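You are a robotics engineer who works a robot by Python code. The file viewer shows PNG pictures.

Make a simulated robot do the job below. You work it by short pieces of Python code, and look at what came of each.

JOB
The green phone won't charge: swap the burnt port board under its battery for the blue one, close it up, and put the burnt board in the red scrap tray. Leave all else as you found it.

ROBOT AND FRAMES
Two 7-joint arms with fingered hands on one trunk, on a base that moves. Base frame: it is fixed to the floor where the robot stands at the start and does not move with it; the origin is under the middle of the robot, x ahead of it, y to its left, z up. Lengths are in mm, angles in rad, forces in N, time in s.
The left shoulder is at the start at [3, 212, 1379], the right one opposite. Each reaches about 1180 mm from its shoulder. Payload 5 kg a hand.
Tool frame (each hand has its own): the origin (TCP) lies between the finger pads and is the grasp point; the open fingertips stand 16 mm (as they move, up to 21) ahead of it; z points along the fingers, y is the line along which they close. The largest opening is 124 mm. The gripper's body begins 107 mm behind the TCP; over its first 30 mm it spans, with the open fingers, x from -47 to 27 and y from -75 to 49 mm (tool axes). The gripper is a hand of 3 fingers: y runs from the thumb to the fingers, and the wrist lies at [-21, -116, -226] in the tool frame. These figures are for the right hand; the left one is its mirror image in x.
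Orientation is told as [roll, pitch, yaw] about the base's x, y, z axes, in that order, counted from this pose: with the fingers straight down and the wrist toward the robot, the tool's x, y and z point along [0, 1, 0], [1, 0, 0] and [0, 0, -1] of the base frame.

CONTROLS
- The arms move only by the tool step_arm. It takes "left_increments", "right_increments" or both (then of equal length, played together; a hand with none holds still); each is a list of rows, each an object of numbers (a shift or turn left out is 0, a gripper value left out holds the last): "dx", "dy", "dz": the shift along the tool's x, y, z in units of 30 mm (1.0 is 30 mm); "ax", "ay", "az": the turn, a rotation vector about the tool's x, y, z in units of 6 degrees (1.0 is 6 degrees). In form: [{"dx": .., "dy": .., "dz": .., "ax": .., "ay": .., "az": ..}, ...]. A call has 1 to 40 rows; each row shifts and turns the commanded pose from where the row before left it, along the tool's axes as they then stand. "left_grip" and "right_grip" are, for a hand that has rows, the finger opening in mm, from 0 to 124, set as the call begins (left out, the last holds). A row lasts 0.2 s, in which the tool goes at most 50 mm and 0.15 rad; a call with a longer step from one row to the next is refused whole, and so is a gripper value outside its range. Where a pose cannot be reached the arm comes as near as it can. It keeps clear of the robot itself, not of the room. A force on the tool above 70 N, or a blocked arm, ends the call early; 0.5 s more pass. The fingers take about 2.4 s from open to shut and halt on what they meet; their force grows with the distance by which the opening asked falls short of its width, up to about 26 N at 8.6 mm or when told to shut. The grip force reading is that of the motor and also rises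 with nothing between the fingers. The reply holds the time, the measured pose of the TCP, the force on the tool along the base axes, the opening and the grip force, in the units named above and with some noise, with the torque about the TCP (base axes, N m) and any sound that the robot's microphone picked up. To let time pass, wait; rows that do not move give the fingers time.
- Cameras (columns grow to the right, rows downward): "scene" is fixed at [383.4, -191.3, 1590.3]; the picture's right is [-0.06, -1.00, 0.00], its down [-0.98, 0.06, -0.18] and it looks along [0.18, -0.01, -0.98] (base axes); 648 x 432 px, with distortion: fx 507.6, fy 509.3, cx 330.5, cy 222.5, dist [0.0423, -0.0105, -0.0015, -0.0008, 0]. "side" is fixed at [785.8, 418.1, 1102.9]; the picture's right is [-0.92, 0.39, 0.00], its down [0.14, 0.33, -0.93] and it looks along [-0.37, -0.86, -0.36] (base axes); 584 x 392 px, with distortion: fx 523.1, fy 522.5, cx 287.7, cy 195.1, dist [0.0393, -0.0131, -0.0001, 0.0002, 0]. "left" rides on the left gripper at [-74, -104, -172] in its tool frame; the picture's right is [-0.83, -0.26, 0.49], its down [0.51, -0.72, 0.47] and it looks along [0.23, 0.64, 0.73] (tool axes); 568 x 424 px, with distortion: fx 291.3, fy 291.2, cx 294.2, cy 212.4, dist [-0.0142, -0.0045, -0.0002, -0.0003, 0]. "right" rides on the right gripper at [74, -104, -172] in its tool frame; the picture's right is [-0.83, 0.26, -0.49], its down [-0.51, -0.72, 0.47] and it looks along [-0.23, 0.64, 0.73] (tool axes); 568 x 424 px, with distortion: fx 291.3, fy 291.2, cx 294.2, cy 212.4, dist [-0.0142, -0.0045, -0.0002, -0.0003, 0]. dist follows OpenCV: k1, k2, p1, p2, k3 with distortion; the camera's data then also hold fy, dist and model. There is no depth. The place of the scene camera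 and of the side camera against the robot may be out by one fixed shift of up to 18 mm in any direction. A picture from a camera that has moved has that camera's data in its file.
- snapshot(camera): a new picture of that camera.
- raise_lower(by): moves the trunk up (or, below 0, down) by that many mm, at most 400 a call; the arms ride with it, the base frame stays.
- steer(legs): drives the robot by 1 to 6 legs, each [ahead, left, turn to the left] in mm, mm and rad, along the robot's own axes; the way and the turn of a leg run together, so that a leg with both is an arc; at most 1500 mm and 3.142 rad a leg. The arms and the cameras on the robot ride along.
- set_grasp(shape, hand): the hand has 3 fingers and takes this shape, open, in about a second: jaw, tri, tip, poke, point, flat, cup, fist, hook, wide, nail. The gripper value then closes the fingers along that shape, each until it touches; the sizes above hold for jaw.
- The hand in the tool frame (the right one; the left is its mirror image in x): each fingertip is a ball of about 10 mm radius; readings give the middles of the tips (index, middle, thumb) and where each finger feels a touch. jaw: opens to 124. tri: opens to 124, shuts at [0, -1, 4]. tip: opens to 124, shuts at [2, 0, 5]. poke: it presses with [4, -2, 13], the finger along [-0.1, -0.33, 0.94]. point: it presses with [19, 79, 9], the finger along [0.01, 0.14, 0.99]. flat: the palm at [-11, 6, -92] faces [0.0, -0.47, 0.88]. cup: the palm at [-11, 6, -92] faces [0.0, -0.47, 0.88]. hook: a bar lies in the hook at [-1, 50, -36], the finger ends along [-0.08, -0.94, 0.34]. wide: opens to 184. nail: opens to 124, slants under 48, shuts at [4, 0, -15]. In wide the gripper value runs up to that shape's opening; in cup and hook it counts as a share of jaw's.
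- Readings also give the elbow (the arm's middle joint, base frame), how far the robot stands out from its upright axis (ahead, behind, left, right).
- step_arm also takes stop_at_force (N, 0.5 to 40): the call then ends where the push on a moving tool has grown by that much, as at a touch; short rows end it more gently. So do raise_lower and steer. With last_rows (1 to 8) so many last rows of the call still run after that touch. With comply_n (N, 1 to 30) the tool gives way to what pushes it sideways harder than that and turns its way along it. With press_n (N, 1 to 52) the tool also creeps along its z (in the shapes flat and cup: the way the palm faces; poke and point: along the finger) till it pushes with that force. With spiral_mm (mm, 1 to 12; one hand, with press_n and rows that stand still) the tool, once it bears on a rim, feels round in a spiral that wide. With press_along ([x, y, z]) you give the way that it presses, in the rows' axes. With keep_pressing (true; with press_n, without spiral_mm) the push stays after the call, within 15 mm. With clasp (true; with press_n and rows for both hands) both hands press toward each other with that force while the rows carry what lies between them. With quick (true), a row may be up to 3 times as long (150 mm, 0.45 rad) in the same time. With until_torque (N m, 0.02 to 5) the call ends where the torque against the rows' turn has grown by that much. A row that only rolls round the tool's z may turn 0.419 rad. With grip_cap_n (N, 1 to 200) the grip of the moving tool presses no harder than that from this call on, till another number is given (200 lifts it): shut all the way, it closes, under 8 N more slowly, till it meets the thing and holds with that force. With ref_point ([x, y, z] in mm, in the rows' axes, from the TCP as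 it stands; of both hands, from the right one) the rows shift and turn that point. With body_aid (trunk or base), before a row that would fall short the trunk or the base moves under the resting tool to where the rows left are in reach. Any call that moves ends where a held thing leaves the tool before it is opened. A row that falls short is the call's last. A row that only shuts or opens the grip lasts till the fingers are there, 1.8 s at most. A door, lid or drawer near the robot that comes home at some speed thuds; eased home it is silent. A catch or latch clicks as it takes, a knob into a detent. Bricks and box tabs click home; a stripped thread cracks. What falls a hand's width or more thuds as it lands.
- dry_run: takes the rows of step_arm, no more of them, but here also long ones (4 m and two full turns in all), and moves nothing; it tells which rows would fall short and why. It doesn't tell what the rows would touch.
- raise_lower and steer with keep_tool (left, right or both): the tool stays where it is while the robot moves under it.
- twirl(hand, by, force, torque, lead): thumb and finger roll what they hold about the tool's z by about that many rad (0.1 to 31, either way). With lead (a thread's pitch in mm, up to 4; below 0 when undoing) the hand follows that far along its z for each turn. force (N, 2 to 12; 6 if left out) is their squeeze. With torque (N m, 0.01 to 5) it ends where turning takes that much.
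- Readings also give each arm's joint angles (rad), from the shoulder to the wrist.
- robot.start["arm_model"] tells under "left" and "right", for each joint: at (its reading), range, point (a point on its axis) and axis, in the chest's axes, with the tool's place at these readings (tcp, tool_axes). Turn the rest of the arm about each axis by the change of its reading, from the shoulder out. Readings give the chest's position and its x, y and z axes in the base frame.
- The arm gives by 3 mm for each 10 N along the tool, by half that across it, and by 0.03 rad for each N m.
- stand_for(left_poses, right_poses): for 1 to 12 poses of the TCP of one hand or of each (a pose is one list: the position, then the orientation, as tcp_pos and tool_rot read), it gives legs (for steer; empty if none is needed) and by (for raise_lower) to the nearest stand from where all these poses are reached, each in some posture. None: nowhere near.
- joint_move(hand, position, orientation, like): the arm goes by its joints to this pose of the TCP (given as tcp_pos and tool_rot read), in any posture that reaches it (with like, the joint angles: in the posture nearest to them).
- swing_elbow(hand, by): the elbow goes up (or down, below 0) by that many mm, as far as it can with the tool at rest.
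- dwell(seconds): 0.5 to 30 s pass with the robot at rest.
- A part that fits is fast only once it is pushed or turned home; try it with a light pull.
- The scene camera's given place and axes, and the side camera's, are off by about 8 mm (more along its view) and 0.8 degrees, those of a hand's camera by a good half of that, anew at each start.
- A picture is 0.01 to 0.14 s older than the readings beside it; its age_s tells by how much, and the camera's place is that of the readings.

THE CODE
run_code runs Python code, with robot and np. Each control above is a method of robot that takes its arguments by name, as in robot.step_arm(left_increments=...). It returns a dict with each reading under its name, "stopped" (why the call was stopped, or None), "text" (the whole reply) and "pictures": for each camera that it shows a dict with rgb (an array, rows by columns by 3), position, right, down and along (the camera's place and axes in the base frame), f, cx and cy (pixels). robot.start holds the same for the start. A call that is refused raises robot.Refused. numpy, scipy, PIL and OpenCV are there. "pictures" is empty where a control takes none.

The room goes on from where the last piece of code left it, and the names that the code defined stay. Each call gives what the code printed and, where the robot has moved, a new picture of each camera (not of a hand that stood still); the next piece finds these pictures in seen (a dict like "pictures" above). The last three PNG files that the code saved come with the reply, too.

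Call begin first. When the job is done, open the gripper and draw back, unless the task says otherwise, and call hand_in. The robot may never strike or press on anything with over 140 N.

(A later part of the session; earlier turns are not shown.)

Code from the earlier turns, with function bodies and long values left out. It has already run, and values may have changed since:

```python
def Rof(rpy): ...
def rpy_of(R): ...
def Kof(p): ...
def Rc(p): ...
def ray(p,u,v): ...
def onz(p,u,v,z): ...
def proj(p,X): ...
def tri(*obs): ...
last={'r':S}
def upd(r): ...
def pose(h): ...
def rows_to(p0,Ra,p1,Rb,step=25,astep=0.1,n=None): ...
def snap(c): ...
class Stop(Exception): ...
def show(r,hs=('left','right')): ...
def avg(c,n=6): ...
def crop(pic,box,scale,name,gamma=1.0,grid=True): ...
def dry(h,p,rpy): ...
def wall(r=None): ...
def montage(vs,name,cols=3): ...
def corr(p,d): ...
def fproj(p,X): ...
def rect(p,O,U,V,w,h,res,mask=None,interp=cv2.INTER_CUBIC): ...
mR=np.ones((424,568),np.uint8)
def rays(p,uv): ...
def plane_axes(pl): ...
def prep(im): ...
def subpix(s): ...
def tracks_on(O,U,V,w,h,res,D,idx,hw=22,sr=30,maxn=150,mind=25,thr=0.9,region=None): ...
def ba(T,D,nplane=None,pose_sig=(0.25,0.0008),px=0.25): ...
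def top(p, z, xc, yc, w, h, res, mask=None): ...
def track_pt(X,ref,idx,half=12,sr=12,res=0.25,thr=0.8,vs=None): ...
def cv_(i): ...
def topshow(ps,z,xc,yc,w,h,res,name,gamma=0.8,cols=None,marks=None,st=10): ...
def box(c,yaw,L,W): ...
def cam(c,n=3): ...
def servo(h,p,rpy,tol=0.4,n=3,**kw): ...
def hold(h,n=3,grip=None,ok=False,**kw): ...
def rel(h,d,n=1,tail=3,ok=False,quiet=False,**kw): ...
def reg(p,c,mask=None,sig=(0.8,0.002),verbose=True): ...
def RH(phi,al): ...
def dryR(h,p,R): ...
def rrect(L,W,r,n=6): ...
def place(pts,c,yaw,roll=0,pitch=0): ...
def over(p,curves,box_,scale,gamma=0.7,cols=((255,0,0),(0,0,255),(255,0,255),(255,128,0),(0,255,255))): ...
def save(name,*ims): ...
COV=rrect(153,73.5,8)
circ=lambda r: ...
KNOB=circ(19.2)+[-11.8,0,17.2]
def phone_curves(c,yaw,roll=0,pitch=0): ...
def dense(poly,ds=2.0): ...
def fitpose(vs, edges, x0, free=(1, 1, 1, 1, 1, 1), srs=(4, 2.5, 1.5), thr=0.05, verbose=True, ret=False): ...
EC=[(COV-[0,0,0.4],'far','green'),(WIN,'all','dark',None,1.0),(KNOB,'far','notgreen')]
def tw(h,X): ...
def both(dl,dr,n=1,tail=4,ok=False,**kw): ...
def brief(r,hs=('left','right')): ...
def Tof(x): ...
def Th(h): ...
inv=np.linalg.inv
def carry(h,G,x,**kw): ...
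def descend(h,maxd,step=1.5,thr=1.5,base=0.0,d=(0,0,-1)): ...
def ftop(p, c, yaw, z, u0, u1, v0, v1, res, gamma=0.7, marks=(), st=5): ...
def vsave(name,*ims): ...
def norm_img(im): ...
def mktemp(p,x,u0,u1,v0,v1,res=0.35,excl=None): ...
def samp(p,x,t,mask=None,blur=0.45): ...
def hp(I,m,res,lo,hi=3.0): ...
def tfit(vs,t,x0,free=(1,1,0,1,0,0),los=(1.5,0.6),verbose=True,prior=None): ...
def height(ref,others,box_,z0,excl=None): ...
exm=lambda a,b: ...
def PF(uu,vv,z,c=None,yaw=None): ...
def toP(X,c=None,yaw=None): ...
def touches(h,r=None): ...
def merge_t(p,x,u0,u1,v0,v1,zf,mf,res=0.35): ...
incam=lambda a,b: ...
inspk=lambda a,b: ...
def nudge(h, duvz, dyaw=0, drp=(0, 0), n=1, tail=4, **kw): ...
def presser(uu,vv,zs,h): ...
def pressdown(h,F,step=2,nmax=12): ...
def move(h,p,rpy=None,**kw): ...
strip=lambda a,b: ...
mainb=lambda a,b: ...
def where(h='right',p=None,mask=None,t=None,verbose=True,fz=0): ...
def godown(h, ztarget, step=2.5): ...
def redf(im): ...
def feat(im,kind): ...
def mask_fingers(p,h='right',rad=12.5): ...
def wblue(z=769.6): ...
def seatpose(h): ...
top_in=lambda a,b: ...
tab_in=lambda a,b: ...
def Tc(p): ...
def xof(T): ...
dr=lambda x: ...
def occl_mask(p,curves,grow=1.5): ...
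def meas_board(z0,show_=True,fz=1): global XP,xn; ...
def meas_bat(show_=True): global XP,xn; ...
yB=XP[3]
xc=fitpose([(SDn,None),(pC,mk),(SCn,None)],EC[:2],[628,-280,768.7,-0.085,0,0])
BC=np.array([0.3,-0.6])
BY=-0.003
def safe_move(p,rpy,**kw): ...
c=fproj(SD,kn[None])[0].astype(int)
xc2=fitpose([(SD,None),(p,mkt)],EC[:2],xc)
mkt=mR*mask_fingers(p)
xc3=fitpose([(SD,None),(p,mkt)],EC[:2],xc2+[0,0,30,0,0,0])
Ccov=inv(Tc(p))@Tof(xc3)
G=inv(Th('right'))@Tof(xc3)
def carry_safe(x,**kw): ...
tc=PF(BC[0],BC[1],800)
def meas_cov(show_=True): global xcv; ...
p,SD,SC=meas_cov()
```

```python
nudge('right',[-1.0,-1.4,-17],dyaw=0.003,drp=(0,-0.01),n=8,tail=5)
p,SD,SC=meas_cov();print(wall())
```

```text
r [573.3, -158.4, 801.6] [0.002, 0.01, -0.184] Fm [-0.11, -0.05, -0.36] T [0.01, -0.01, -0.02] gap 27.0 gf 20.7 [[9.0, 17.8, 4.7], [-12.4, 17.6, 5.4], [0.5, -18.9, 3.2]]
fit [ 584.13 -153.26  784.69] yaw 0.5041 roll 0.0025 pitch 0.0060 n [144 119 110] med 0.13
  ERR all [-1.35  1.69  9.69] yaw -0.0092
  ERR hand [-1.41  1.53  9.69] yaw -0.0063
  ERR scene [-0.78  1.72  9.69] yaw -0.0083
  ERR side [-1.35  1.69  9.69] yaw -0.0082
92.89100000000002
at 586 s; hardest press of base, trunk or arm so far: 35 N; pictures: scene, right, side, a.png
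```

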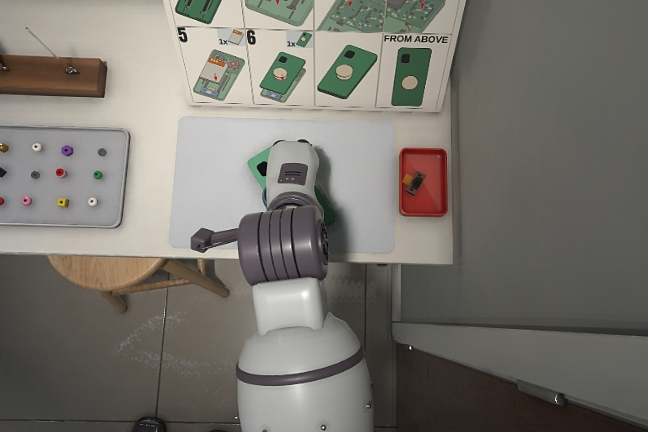

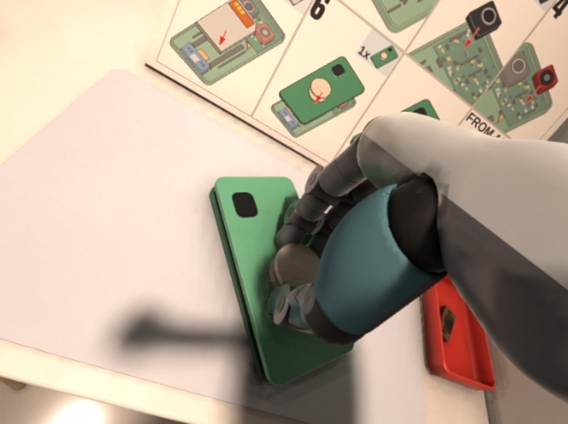

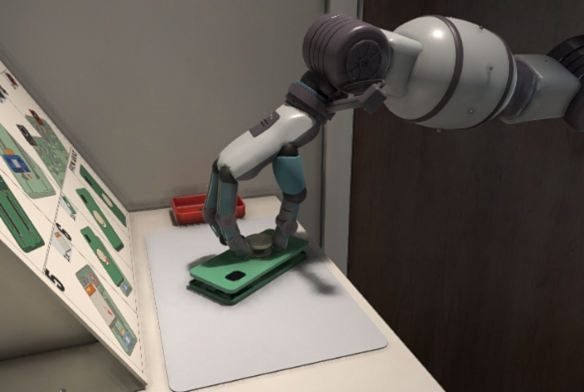

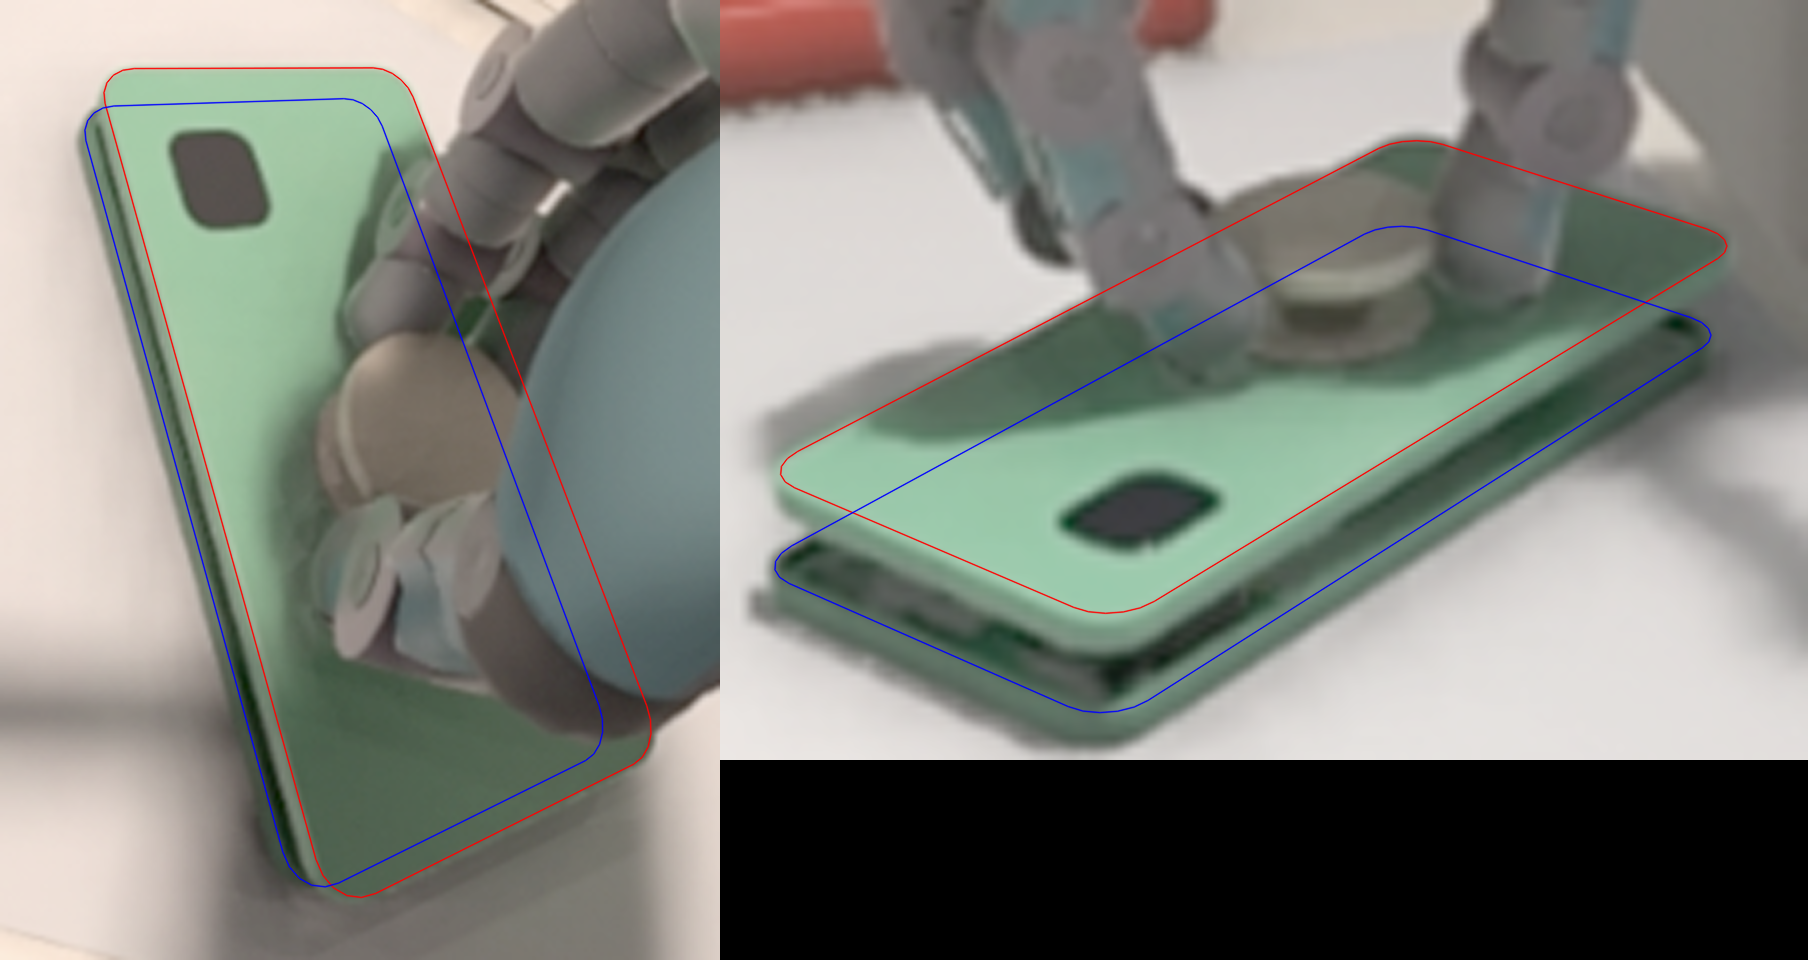

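```python
nudge('right',[1.3,-1.3,-3],dyaw=0.005,drp=(0,-0.003),n=3,tail=6)
p,SD,SC=meas_cov();print(wall())
```

```text
r [575.8, -159.3, 798.7] [0.002, 0.01, -0.184] Fm [0.21, -0.08, -0.22] T [0.01, 0.0, -0.02] gap 27.0 gf 20.1 [[8.5, 17.6, 5.0], [-12.2, 17.9, 4.8], [-0.8, -18.8, 2.6]]
fit [ 585.3  -154.77  781.48] yaw 0.5339 roll 0.0123 pitch 0.0129 n [142 119 108] med 0.12
  ERR all [-1.08 -0.21  6.48] yaw 0.0206
  ERR hand [-1.13 -0.33  6.48] yaw 0.0226
  ERR scene [-0.7  -0.14  6.48] yaw 0.0221
  ERR side [-1.   -0.33  6.48] yaw 0.0232
93.49699999999996
at 589 s; hardest press of base, trunk or arm so far: 35 N; pictures: scene, right, side, a.png
```

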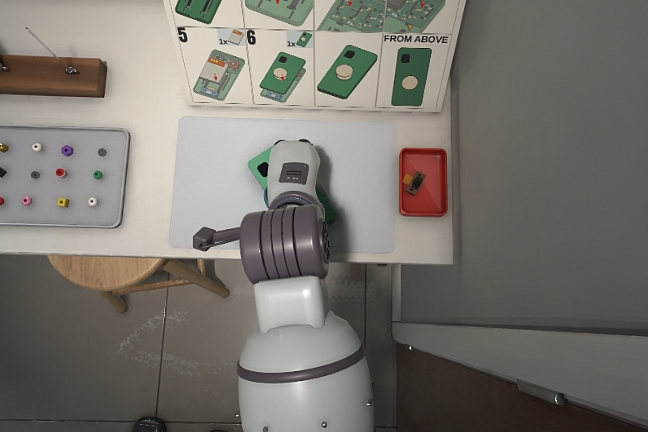

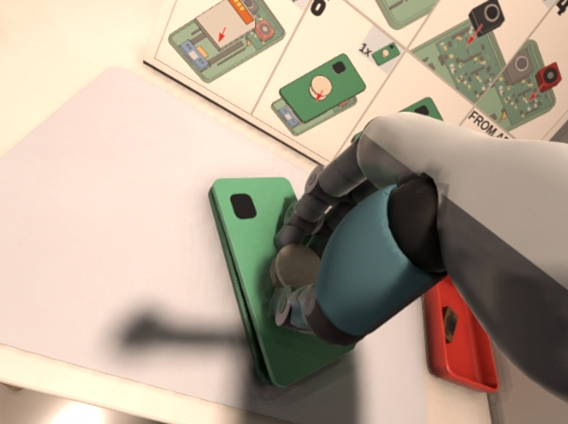

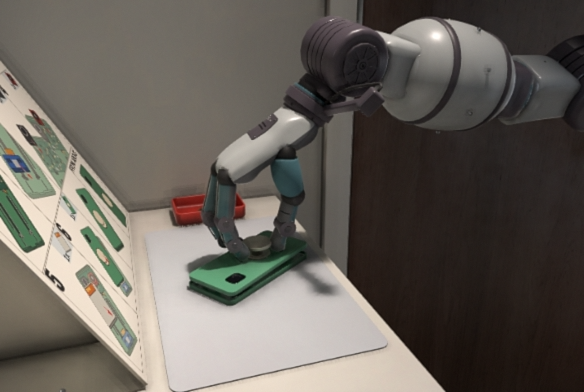

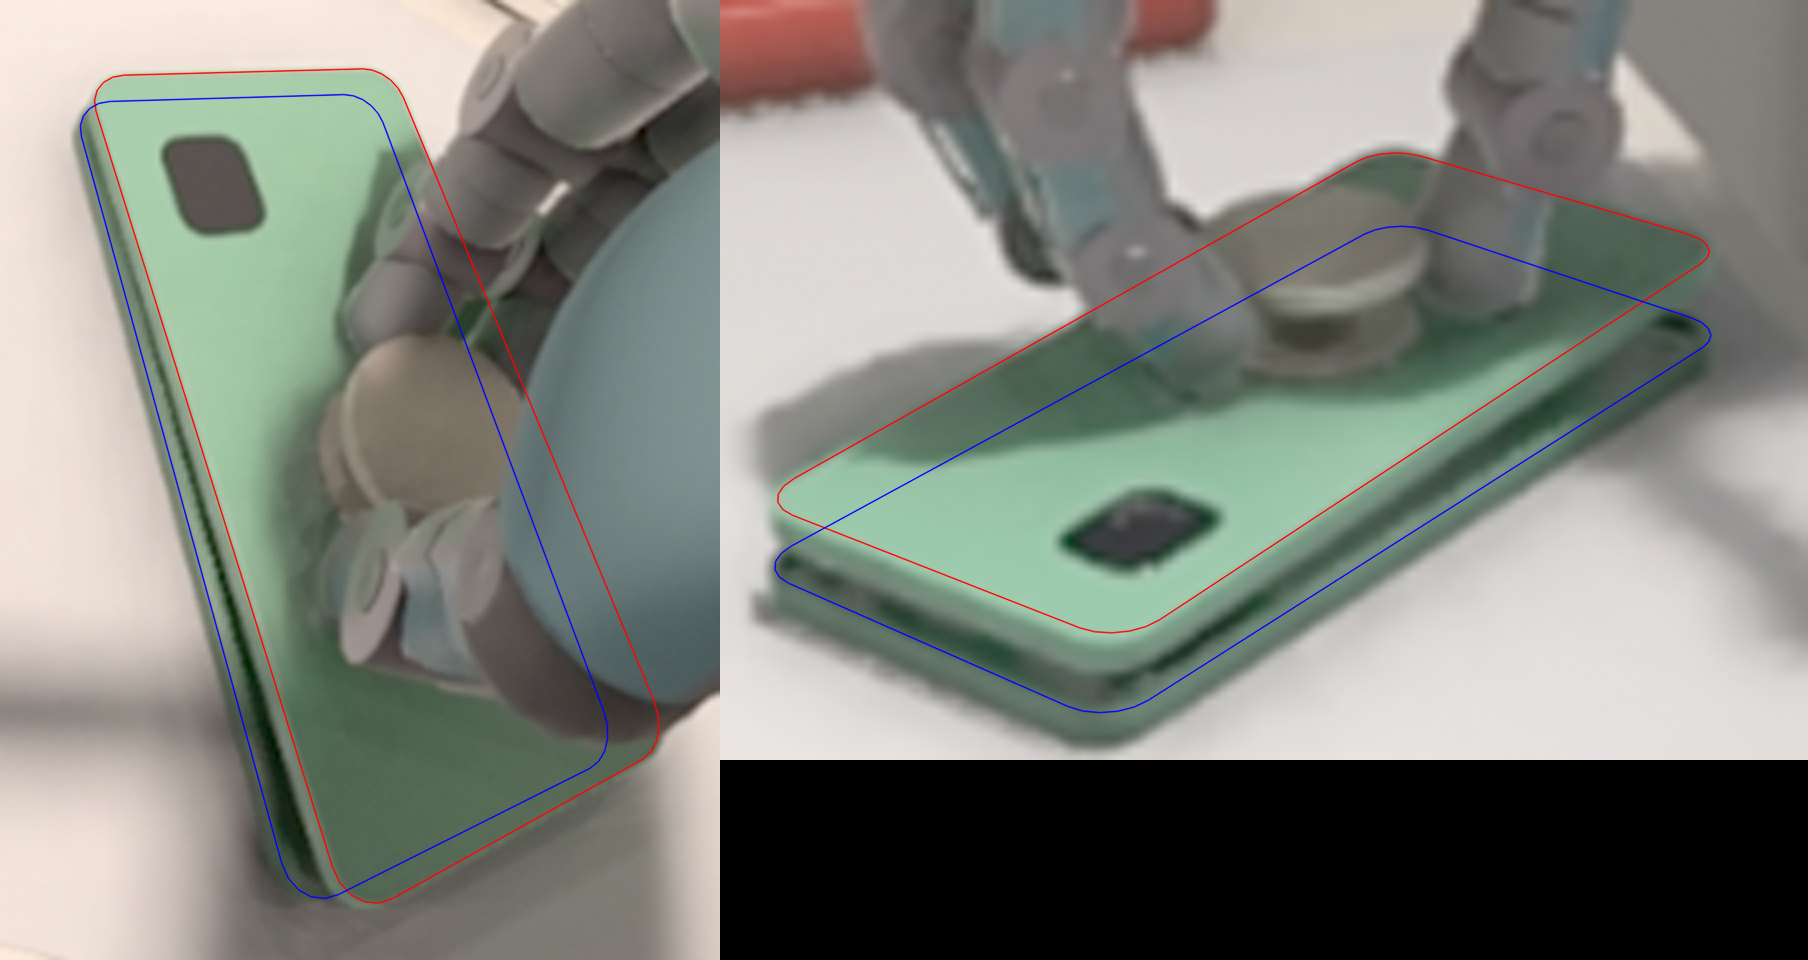

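```python
hold('right',10)
p,SD,SC=meas_cov(False);Ccov=inv(Tc(p))@Tof(xcv)
hold('right',10)
p,SD,SC=meas_cov(False)
```

```text
t 590.6 stopped: None
  right pos [575.9, -159.3, 798.7] rot [0.002, 0.01, -0.184] F [-1.3, 1.3, -1.0] T [-0.02, 0.02, 0.0] gap 26.9 gf 20.1 elb [23.3, -173.6, 958.5]
  * left_mean force [-0.12, 0.06, 0.03]
  * right_mean force [-0.07, 0.03, -0.43]
  * right_touch [[8.8, 17.7, 4.8], [-13.0, 18.0, 4.8], [0.1, -18.4, 2.9]]
  tips [[12.9, 21.4, 4.4], [-13.4, 22.8, 4.6], [-0.5, -24.9, 3.2]]
fit [ 585.54 -154.67  781.44] yaw 0.5239 roll 0.0098 pitch 0.0135 n [141 119 108] med 0.11
  ERR all [-0.81 -0.23  6.44] yaw 0.0107
  ERR hand [-0.87 -0.37  6.44] yaw 0.0129
  ERR scene [-0.4  -0.17  6.44] yaw 0.0121
  ERR side [-0.74 -0.35  6.44] yaw 0.0130
t 592.7 stopped: None
  right pos [575.9, -159.3, 798.7] rot [0.002, 0.01, -0.184] F [0.0, -0.3, -1.0] T [0.01, -0.01, 0.0] gap 26.9 gf 20.6 elb [23.3, -173.6, 958.5]
  * left_mean force [0.22, 0.11, 0.01]
  * right_mean force [0.06, 0.0, -0.32]
  * right_touch [[8.6, 17.7, 4.6], [-11.0, 17.0, 3.9], [-0.1, -19.3, 3.0]]
  tips [[12.9, 21.4, 4.4], [-13.4, 22.8, 4.6], [-0.5, -24.9, 3.2]]
fit [ 585.57 -154.59  781.43] yaw 0.5147 roll 0.0076 pitch 0.0132 n [143 119 107] med 0.12
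  ERR all [-0.75 -0.18  6.43] yaw 0.0014
  ERR hand [-0.79 -0.38  6.43] yaw 0.0048
  ERR scene [-0.35 -0.12  6.43] yaw 0.0024
  ERR side [-0.73 -0.19  6.43] yaw 0.0017
at 593 s; hardest press of base, trunk or arm so far: 35 N; pictures: scene, side
```

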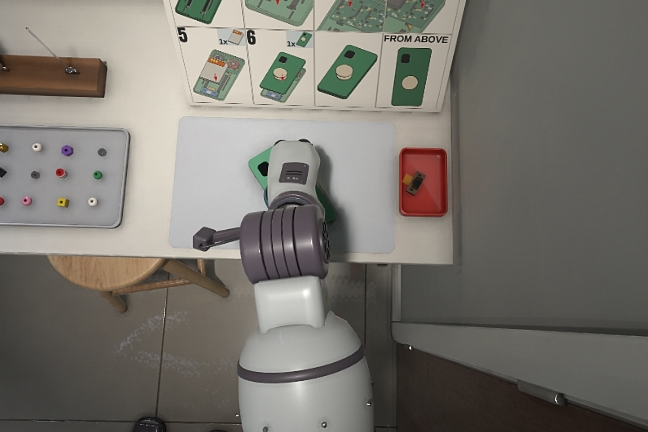

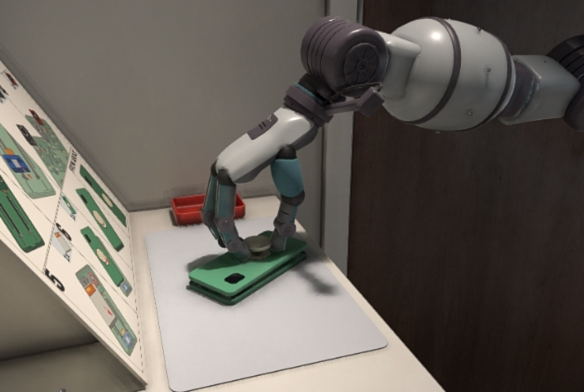

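```python
Ccov=inv(Tc(p))@Tof(xcv)
nudge('right',[0.8,0.3,-3],dyaw=0.001,drp=(0,-0.004),n=3,tail=3)
p,SD,SC=meas_cov();Ccov=inv(Tc(p))@Tof(xcv)
```

```text
r [576.9, -158.2, 793.9] [0.003, 0.001, -0.177] Fm [-0.06, 0.02, -0.48] T [0.02, -0.01, 0.0] gap 26.9 gf 19.9 [[9.4, 18.0, 4.6], [-11.9, 17.3, 3.9], [0.6, -19.6, 2.8]]
fit [ 585.95 -153.24  778.21] yaw 0.5213 roll 0.0007 pitch 0.0074 n [142 119 116] med 0.11
  ERR all [0.25 0.81 3.21] yaw 0.0080
  ERR hand [0.19 0.6  3.21] yaw 0.0117
  ERR scene [0.71 0.88 3.21] yaw 0.0087
  ERR side [0.25 0.79 3.21] yaw 0.0083
at 594 s; hardest press of base, trunk or arm so far: 35 N; pictures: scene, right, side, a.png
```

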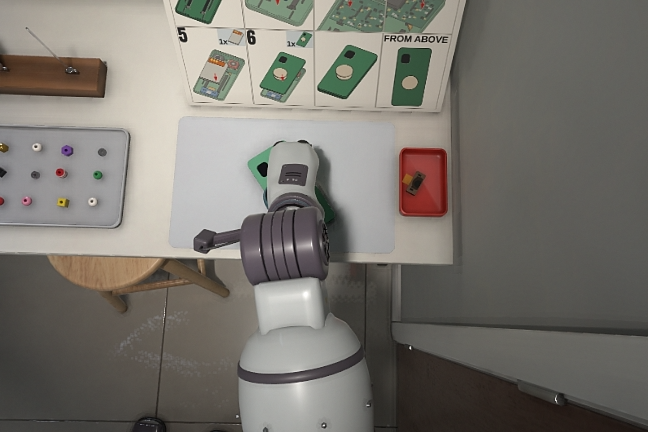

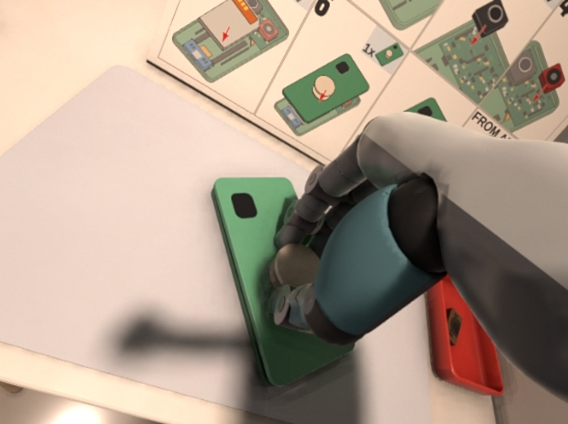

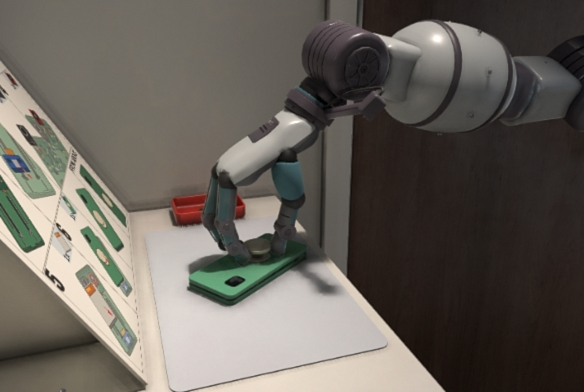

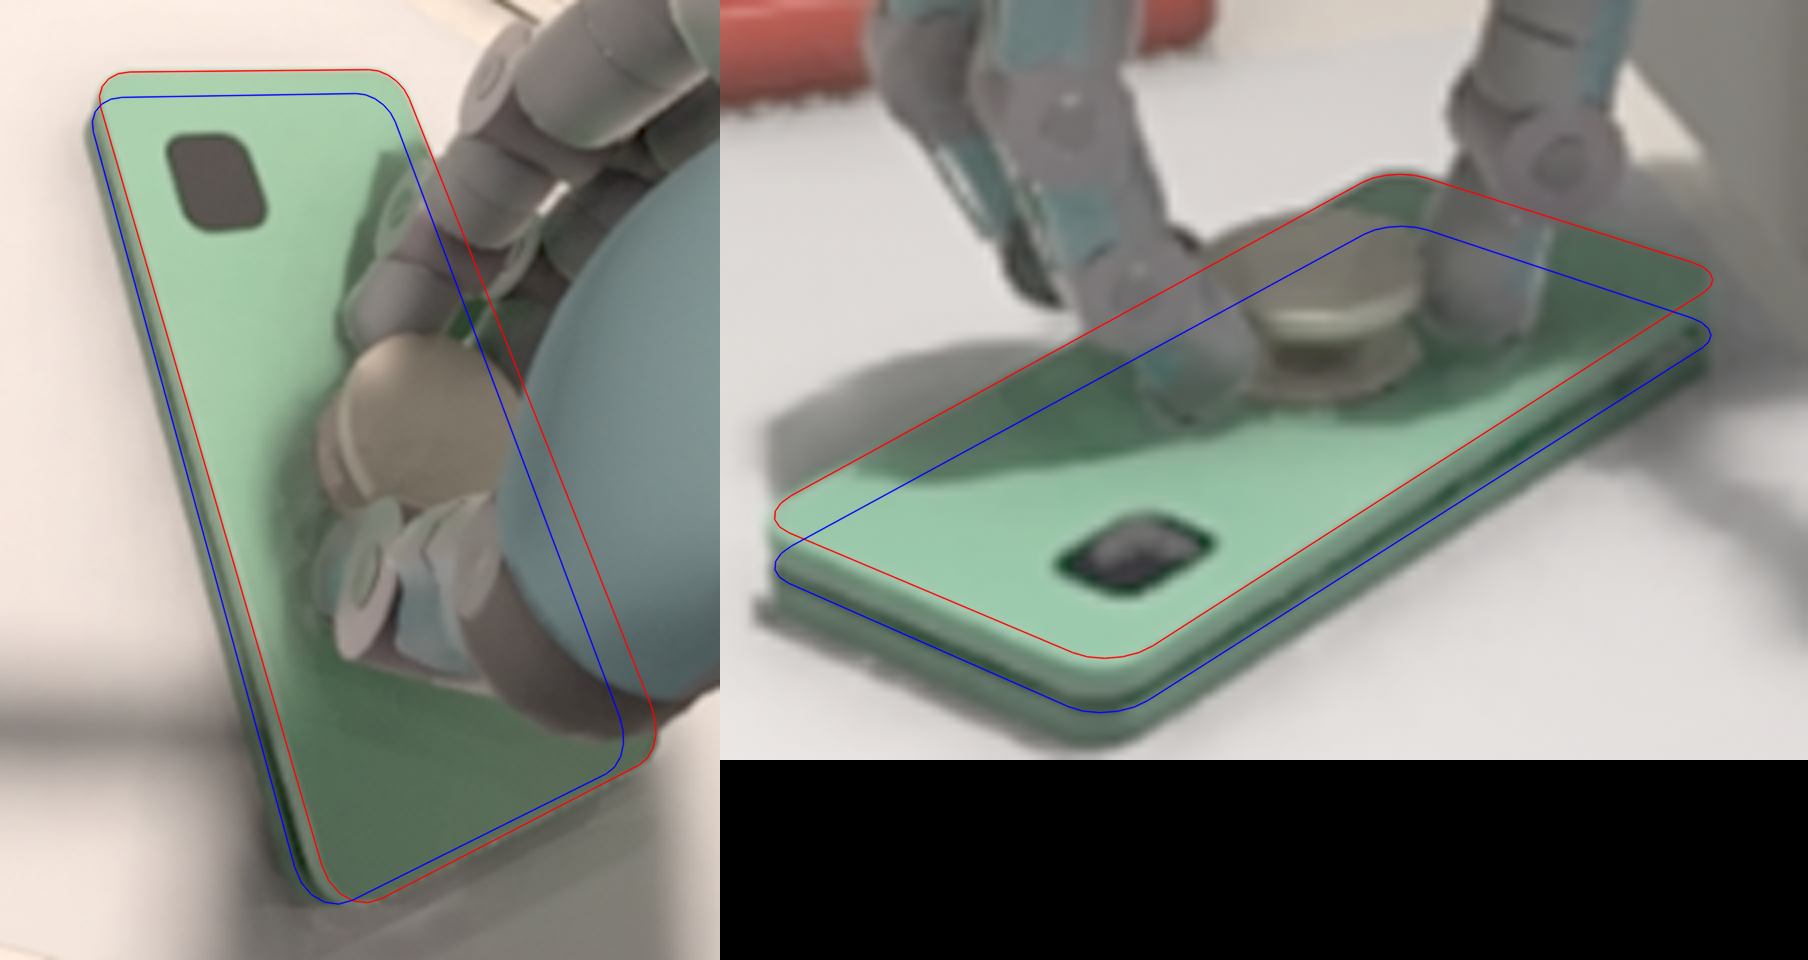

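```python
nudge('right',[-0.1,-0.3,-2.2],dyaw=-0.004,n=3,tail=3)
p,SD,SC=meas_cov();Ccov=inv(Tc(p))@Tof(xcv)
```

```text
r [577.8, -159.0, 791.6] [0.003, 0.004, -0.188] Fm [-0.1, -0.13, -0.08] T [0.0, -0.03, 0.03] gap 26.9 gf 20.0 [[9.4, 17.5, 5.0], [-11.1, 17.7, 3.0], [0.5, -19.2, 3.0]]
fit [ 585.86 -153.42  776.2 ] yaw 0.5084 roll -0.0003 pitch 0.0071 n [142 118 114] med 0.12
  ERR all [0.08 0.7  1.2 ] yaw -0.0049
  ERR hand [0.03 0.47 1.2 ] yaw -0.0008
  ERR scene [0.5  0.78 1.2 ] yaw -0.0039
  ERR side [0.13 0.63 1.2 ] yaw -0.0038
at 595 s; hardest press of base, trunk or arm so far: 35 N; pictures: scene, side, a.png
```

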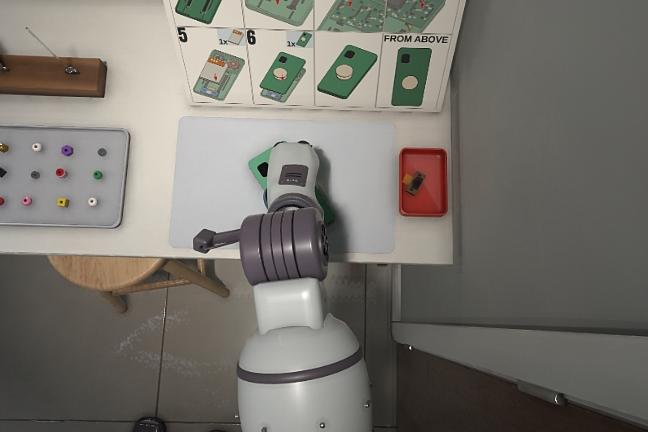

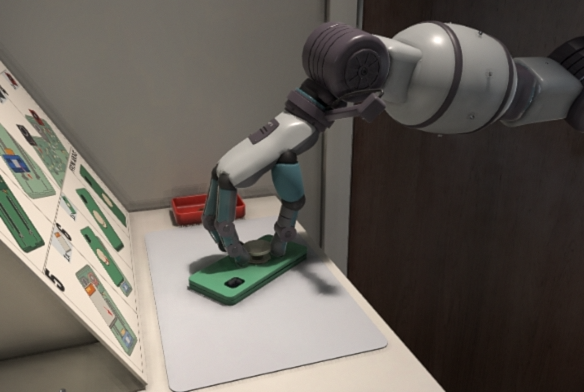

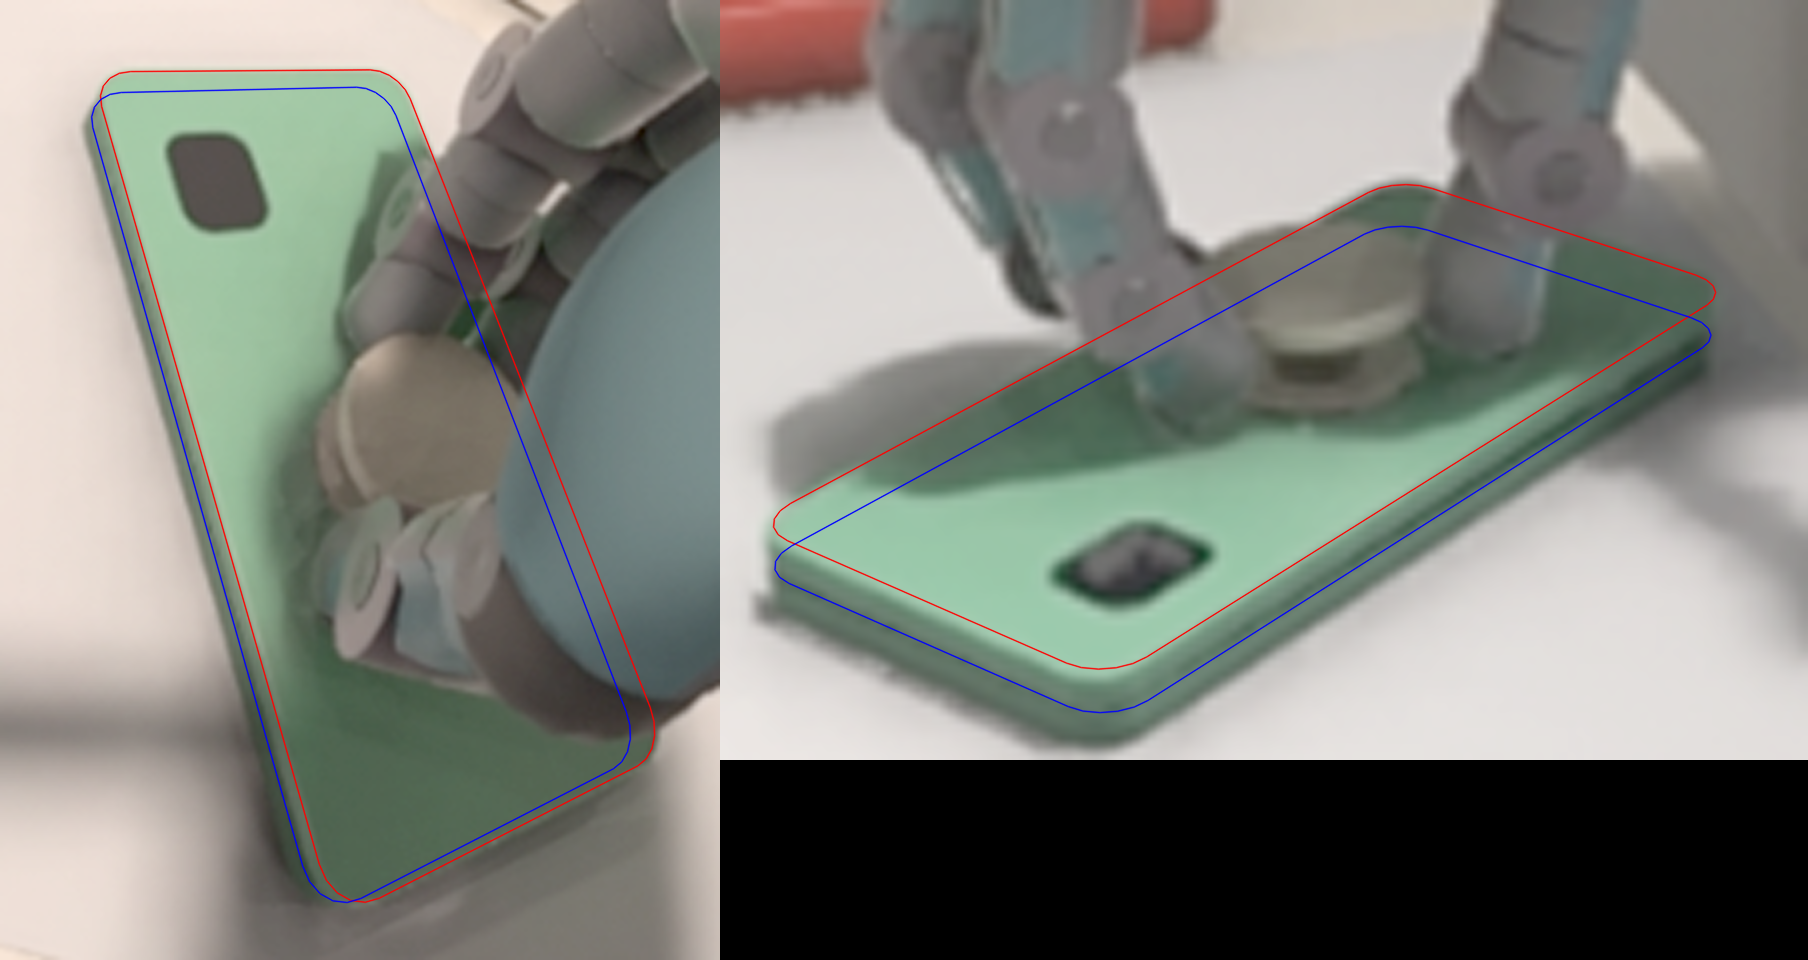

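```python
heard=None
for k in range(8):
    r=nudge('right',[0,-0.1 if k==0 else 0,-1.6],n=2,tail=3)
    if r.get('heard'): heard=r['heard'];break
    if r['right_mean force'][2]>12: break
print('heard',heard)
p,SD,SC=meas_cov();Ccov=inv(Tc(p))@Tof(xcv)
```

```text
r [576.8, -158.4, 792.0] [0.004, 0.0, -0.184] Fm [-0.12, -0.49, 0.95] T [0.02, -0.05, 0.0] gap 26.9 gf 19.9 [[8.7, 18.2, 7.6], [-11.1, 16.4, 3.8], [0.2, -19.1, 3.1]]
  r [576.7, -159.2, 790.0] [0.008, -0.005, -0.185] Fm [0.28, -0.19, 3.05] T [0.06, -0.21, 0.02] gap 26.9 gf 19.9 [[10.7, 19.1, 8.6], [-9.9, 16.8, 2.5], [-0.4, -19.1, 2.3]]
  ** None {'heard': 'snap'}
heard snap
fit [ 586.34 -153.54  774.56] yaw 0.5079 roll 0.0008 pitch -0.0096 n [144 119 124] med 0.11
  ERR all [ 0.44  0.35 -0.44] yaw -0.0053
  ERR hand [ 0.35  0.27 -0.44] yaw -0.0040
  ERR scene [ 0.94  0.43 -0.44] yaw -0.0043
  ERR side [ 0.47  0.23 -0.44] yaw -0.0039
at 598 s; hardest press of base, trunk or arm so far: 35 N; pictures: scene, side, a.png
```

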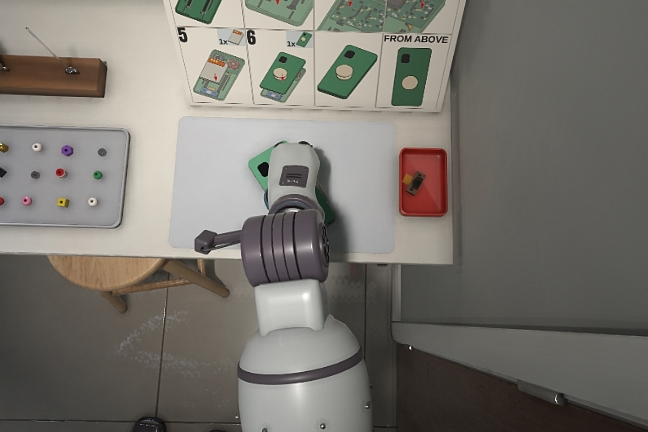

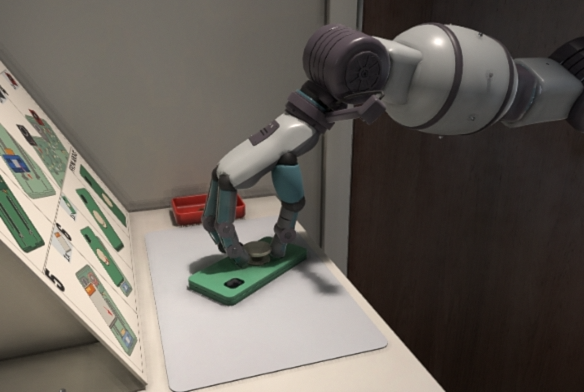

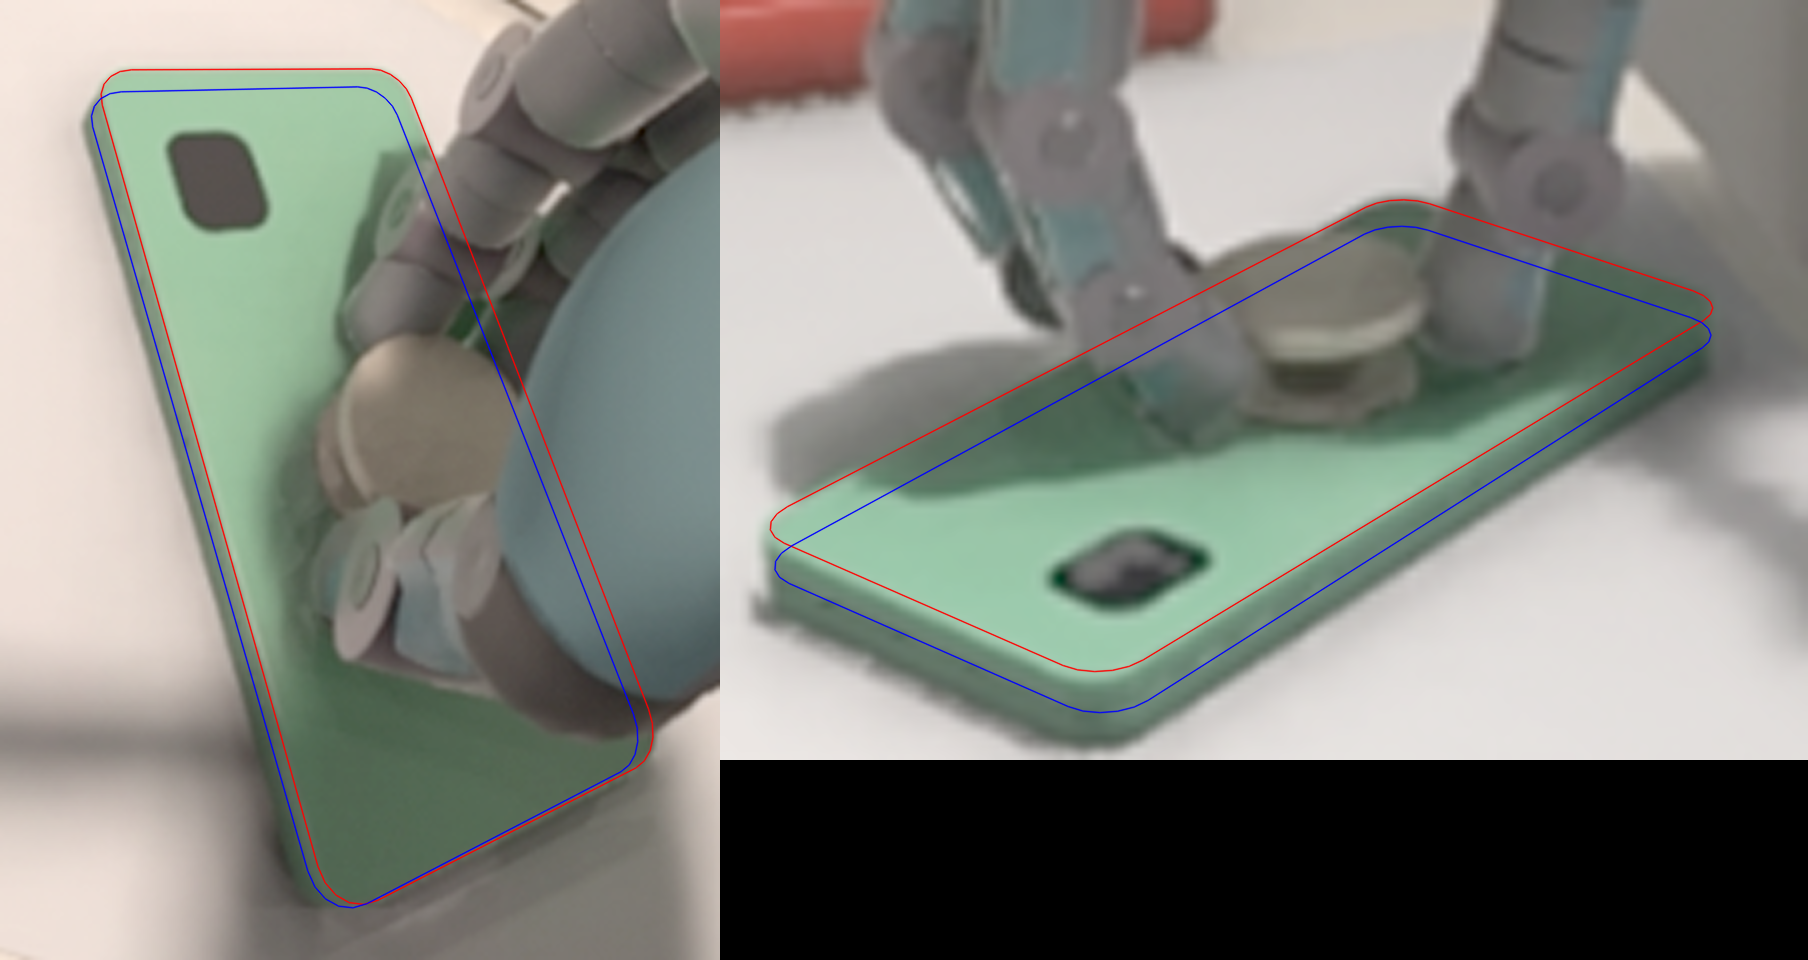

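```python
for k in range(8):
    r=nudge('right',[0,0,-1.6],n=2,tail=3)
    if r['right_mean force'][2]>14: break
p,SD,SC=meas_cov();Ccov=inv(Tc(p))@Tof(xcv)
```

```text
r [576.8, -159.0, 790.0] [0.008, -0.005, -0.186] Fm [0.21, -2.1, 4.77] T [0.1, -0.24, 0.0] gap 26.9 gf 20.3 [[10.1, 18.7, 10.4], [-9.5, 16.7, 3.3], [0.2, -19.6, 2.1]]
  r [576.9, -159.1, 789.9] [0.01, -0.005, -0.185] Fm [-0.47, -0.74, 8.08] T [0.16, -0.19, 0.0] gap 26.9 gf 20.2 [[11.3, 18.6, 10.6], [-10.9, 16.8, 3.9], [0.0, -19.6, 3.5]]
  r [576.9, -159.1, 789.9] [0.01, -0.005, -0.185] Fm [-0.47, -0.44, 10.31] T [0.15, -0.18, -0.03] gap 26.9 gf 20.4 [[11.2, 18.6, 9.9], [-11.0, 17.1, 3.4], [1.0, -20.6, 4.4]]
  r [577.1, -159.1, 789.8] [0.01, -0.005, -0.185] Fm [-1.31, -0.72, 14.1] T [0.17, -0.16, -0.02] gap 26.9 gf 19.7 [[10.6, 19.5, 9.9], [-10.9, 17.6, 3.9], [0.6, -20.7, 5.0]]
fit [ 586.51 -153.44  774.56] yaw 0.5087 roll 0.0013 pitch -0.0100 n [142 118 123] med 0.12
  ERR all [ 0.64  0.35 -0.44] yaw -0.0045
  ERR hand [ 0.56  0.17 -0.44] yaw -0.0013
  ERR scene [ 1.11  0.43 -0.44] yaw -0.0031
  ERR side [ 0.67  0.31 -0.44] yaw -0.0046
at 602 s; hardest press of base, trunk or arm so far: 35 N; pictures: scene, side, a.png
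```

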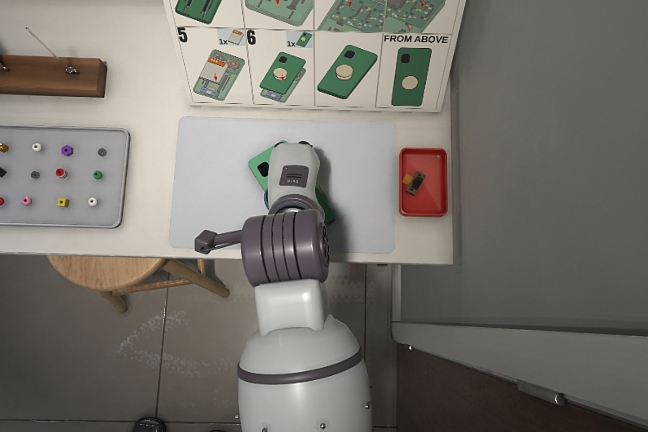

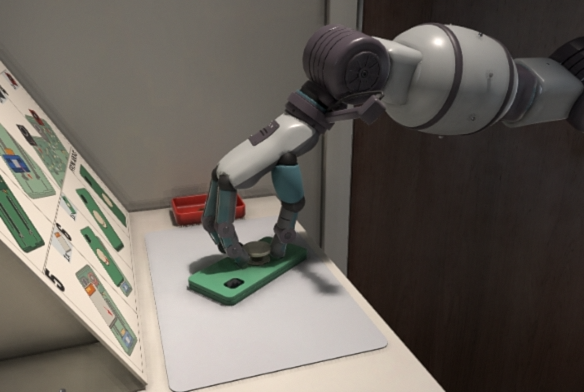

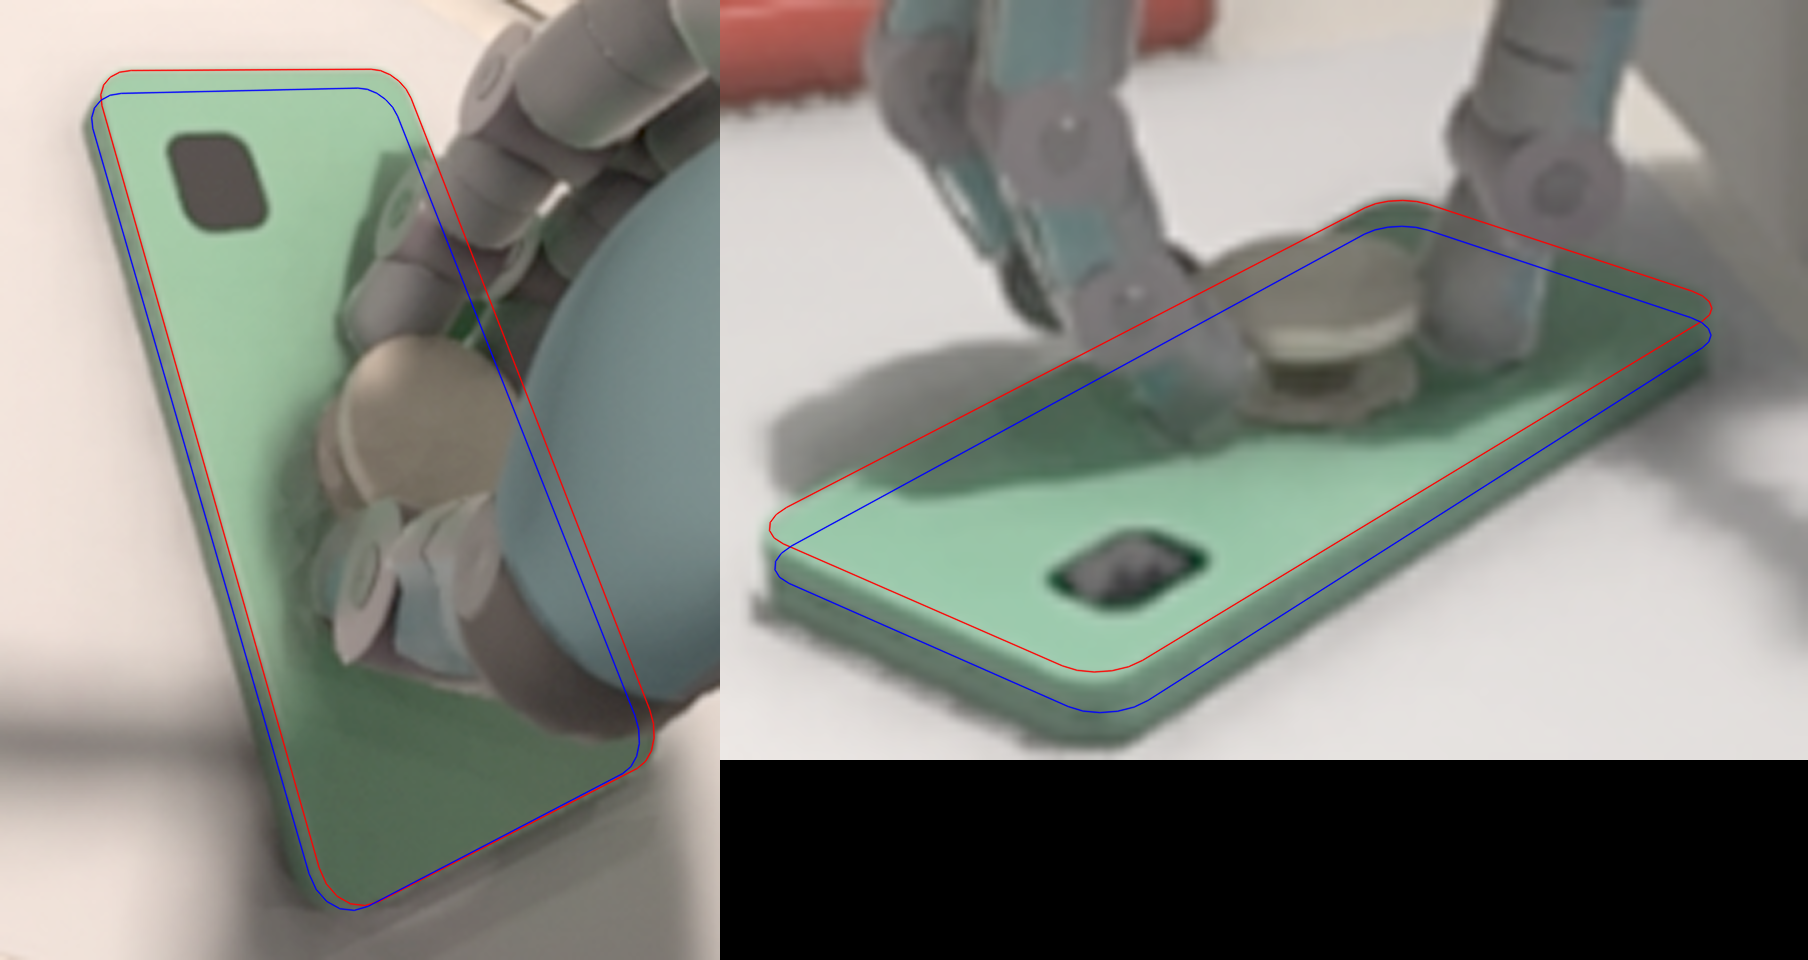

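```python
nudge('right',[0,0,8.0],n=5,tail=3)
nudge('right',[0,0,7.0],n=5,tail=6)
p,SD,SC=meas_cov();Ccov=inv(Tc(p))@Tof(xcv);G=inv(Th('right'))@Tof(xcv)
```

```text
r [577.8, -158.9, 793.1] [0.006, 0.006, -0.185] Fm [0.14, -0.06, -1.57] T [0.0, 0.02, 0.01] gap 26.4 gf 19.7 [[9.5, 17.0, 5.3], [-10.5, 17.1, 3.6], [0.0, -19.7, 2.8]]
  r [575.5, -160.0, 797.3] [0.006, 0.006, -0.185] Fm [-0.05, -0.05, -1.55] T [0.04, 0.01, -0.03] gap 26.4 gf 20.3 [[9.3, 16.9, 4.8], [-11.6, 16.5, 3.2], [0.3, -20.9, 2.5]]
fit [ 585.57 -154.12  781.58] yaw 0.5169 roll 0.0047 pitch 0.0056 n [141 120 112] med 0.11
  ERR all [-0.52  0.23  6.58] yaw 0.0037
  ERR hand [-0.57  0.09  6.58] yaw 0.0062
  ERR scene [-0.1   0.27  6.58] yaw 0.0041
  ERR side [-0.47  0.13  6.58] yaw 0.0057
at 606 s; hardest press of base, trunk or arm so far: 35 N; pictures: scene, right, side, a.png
```

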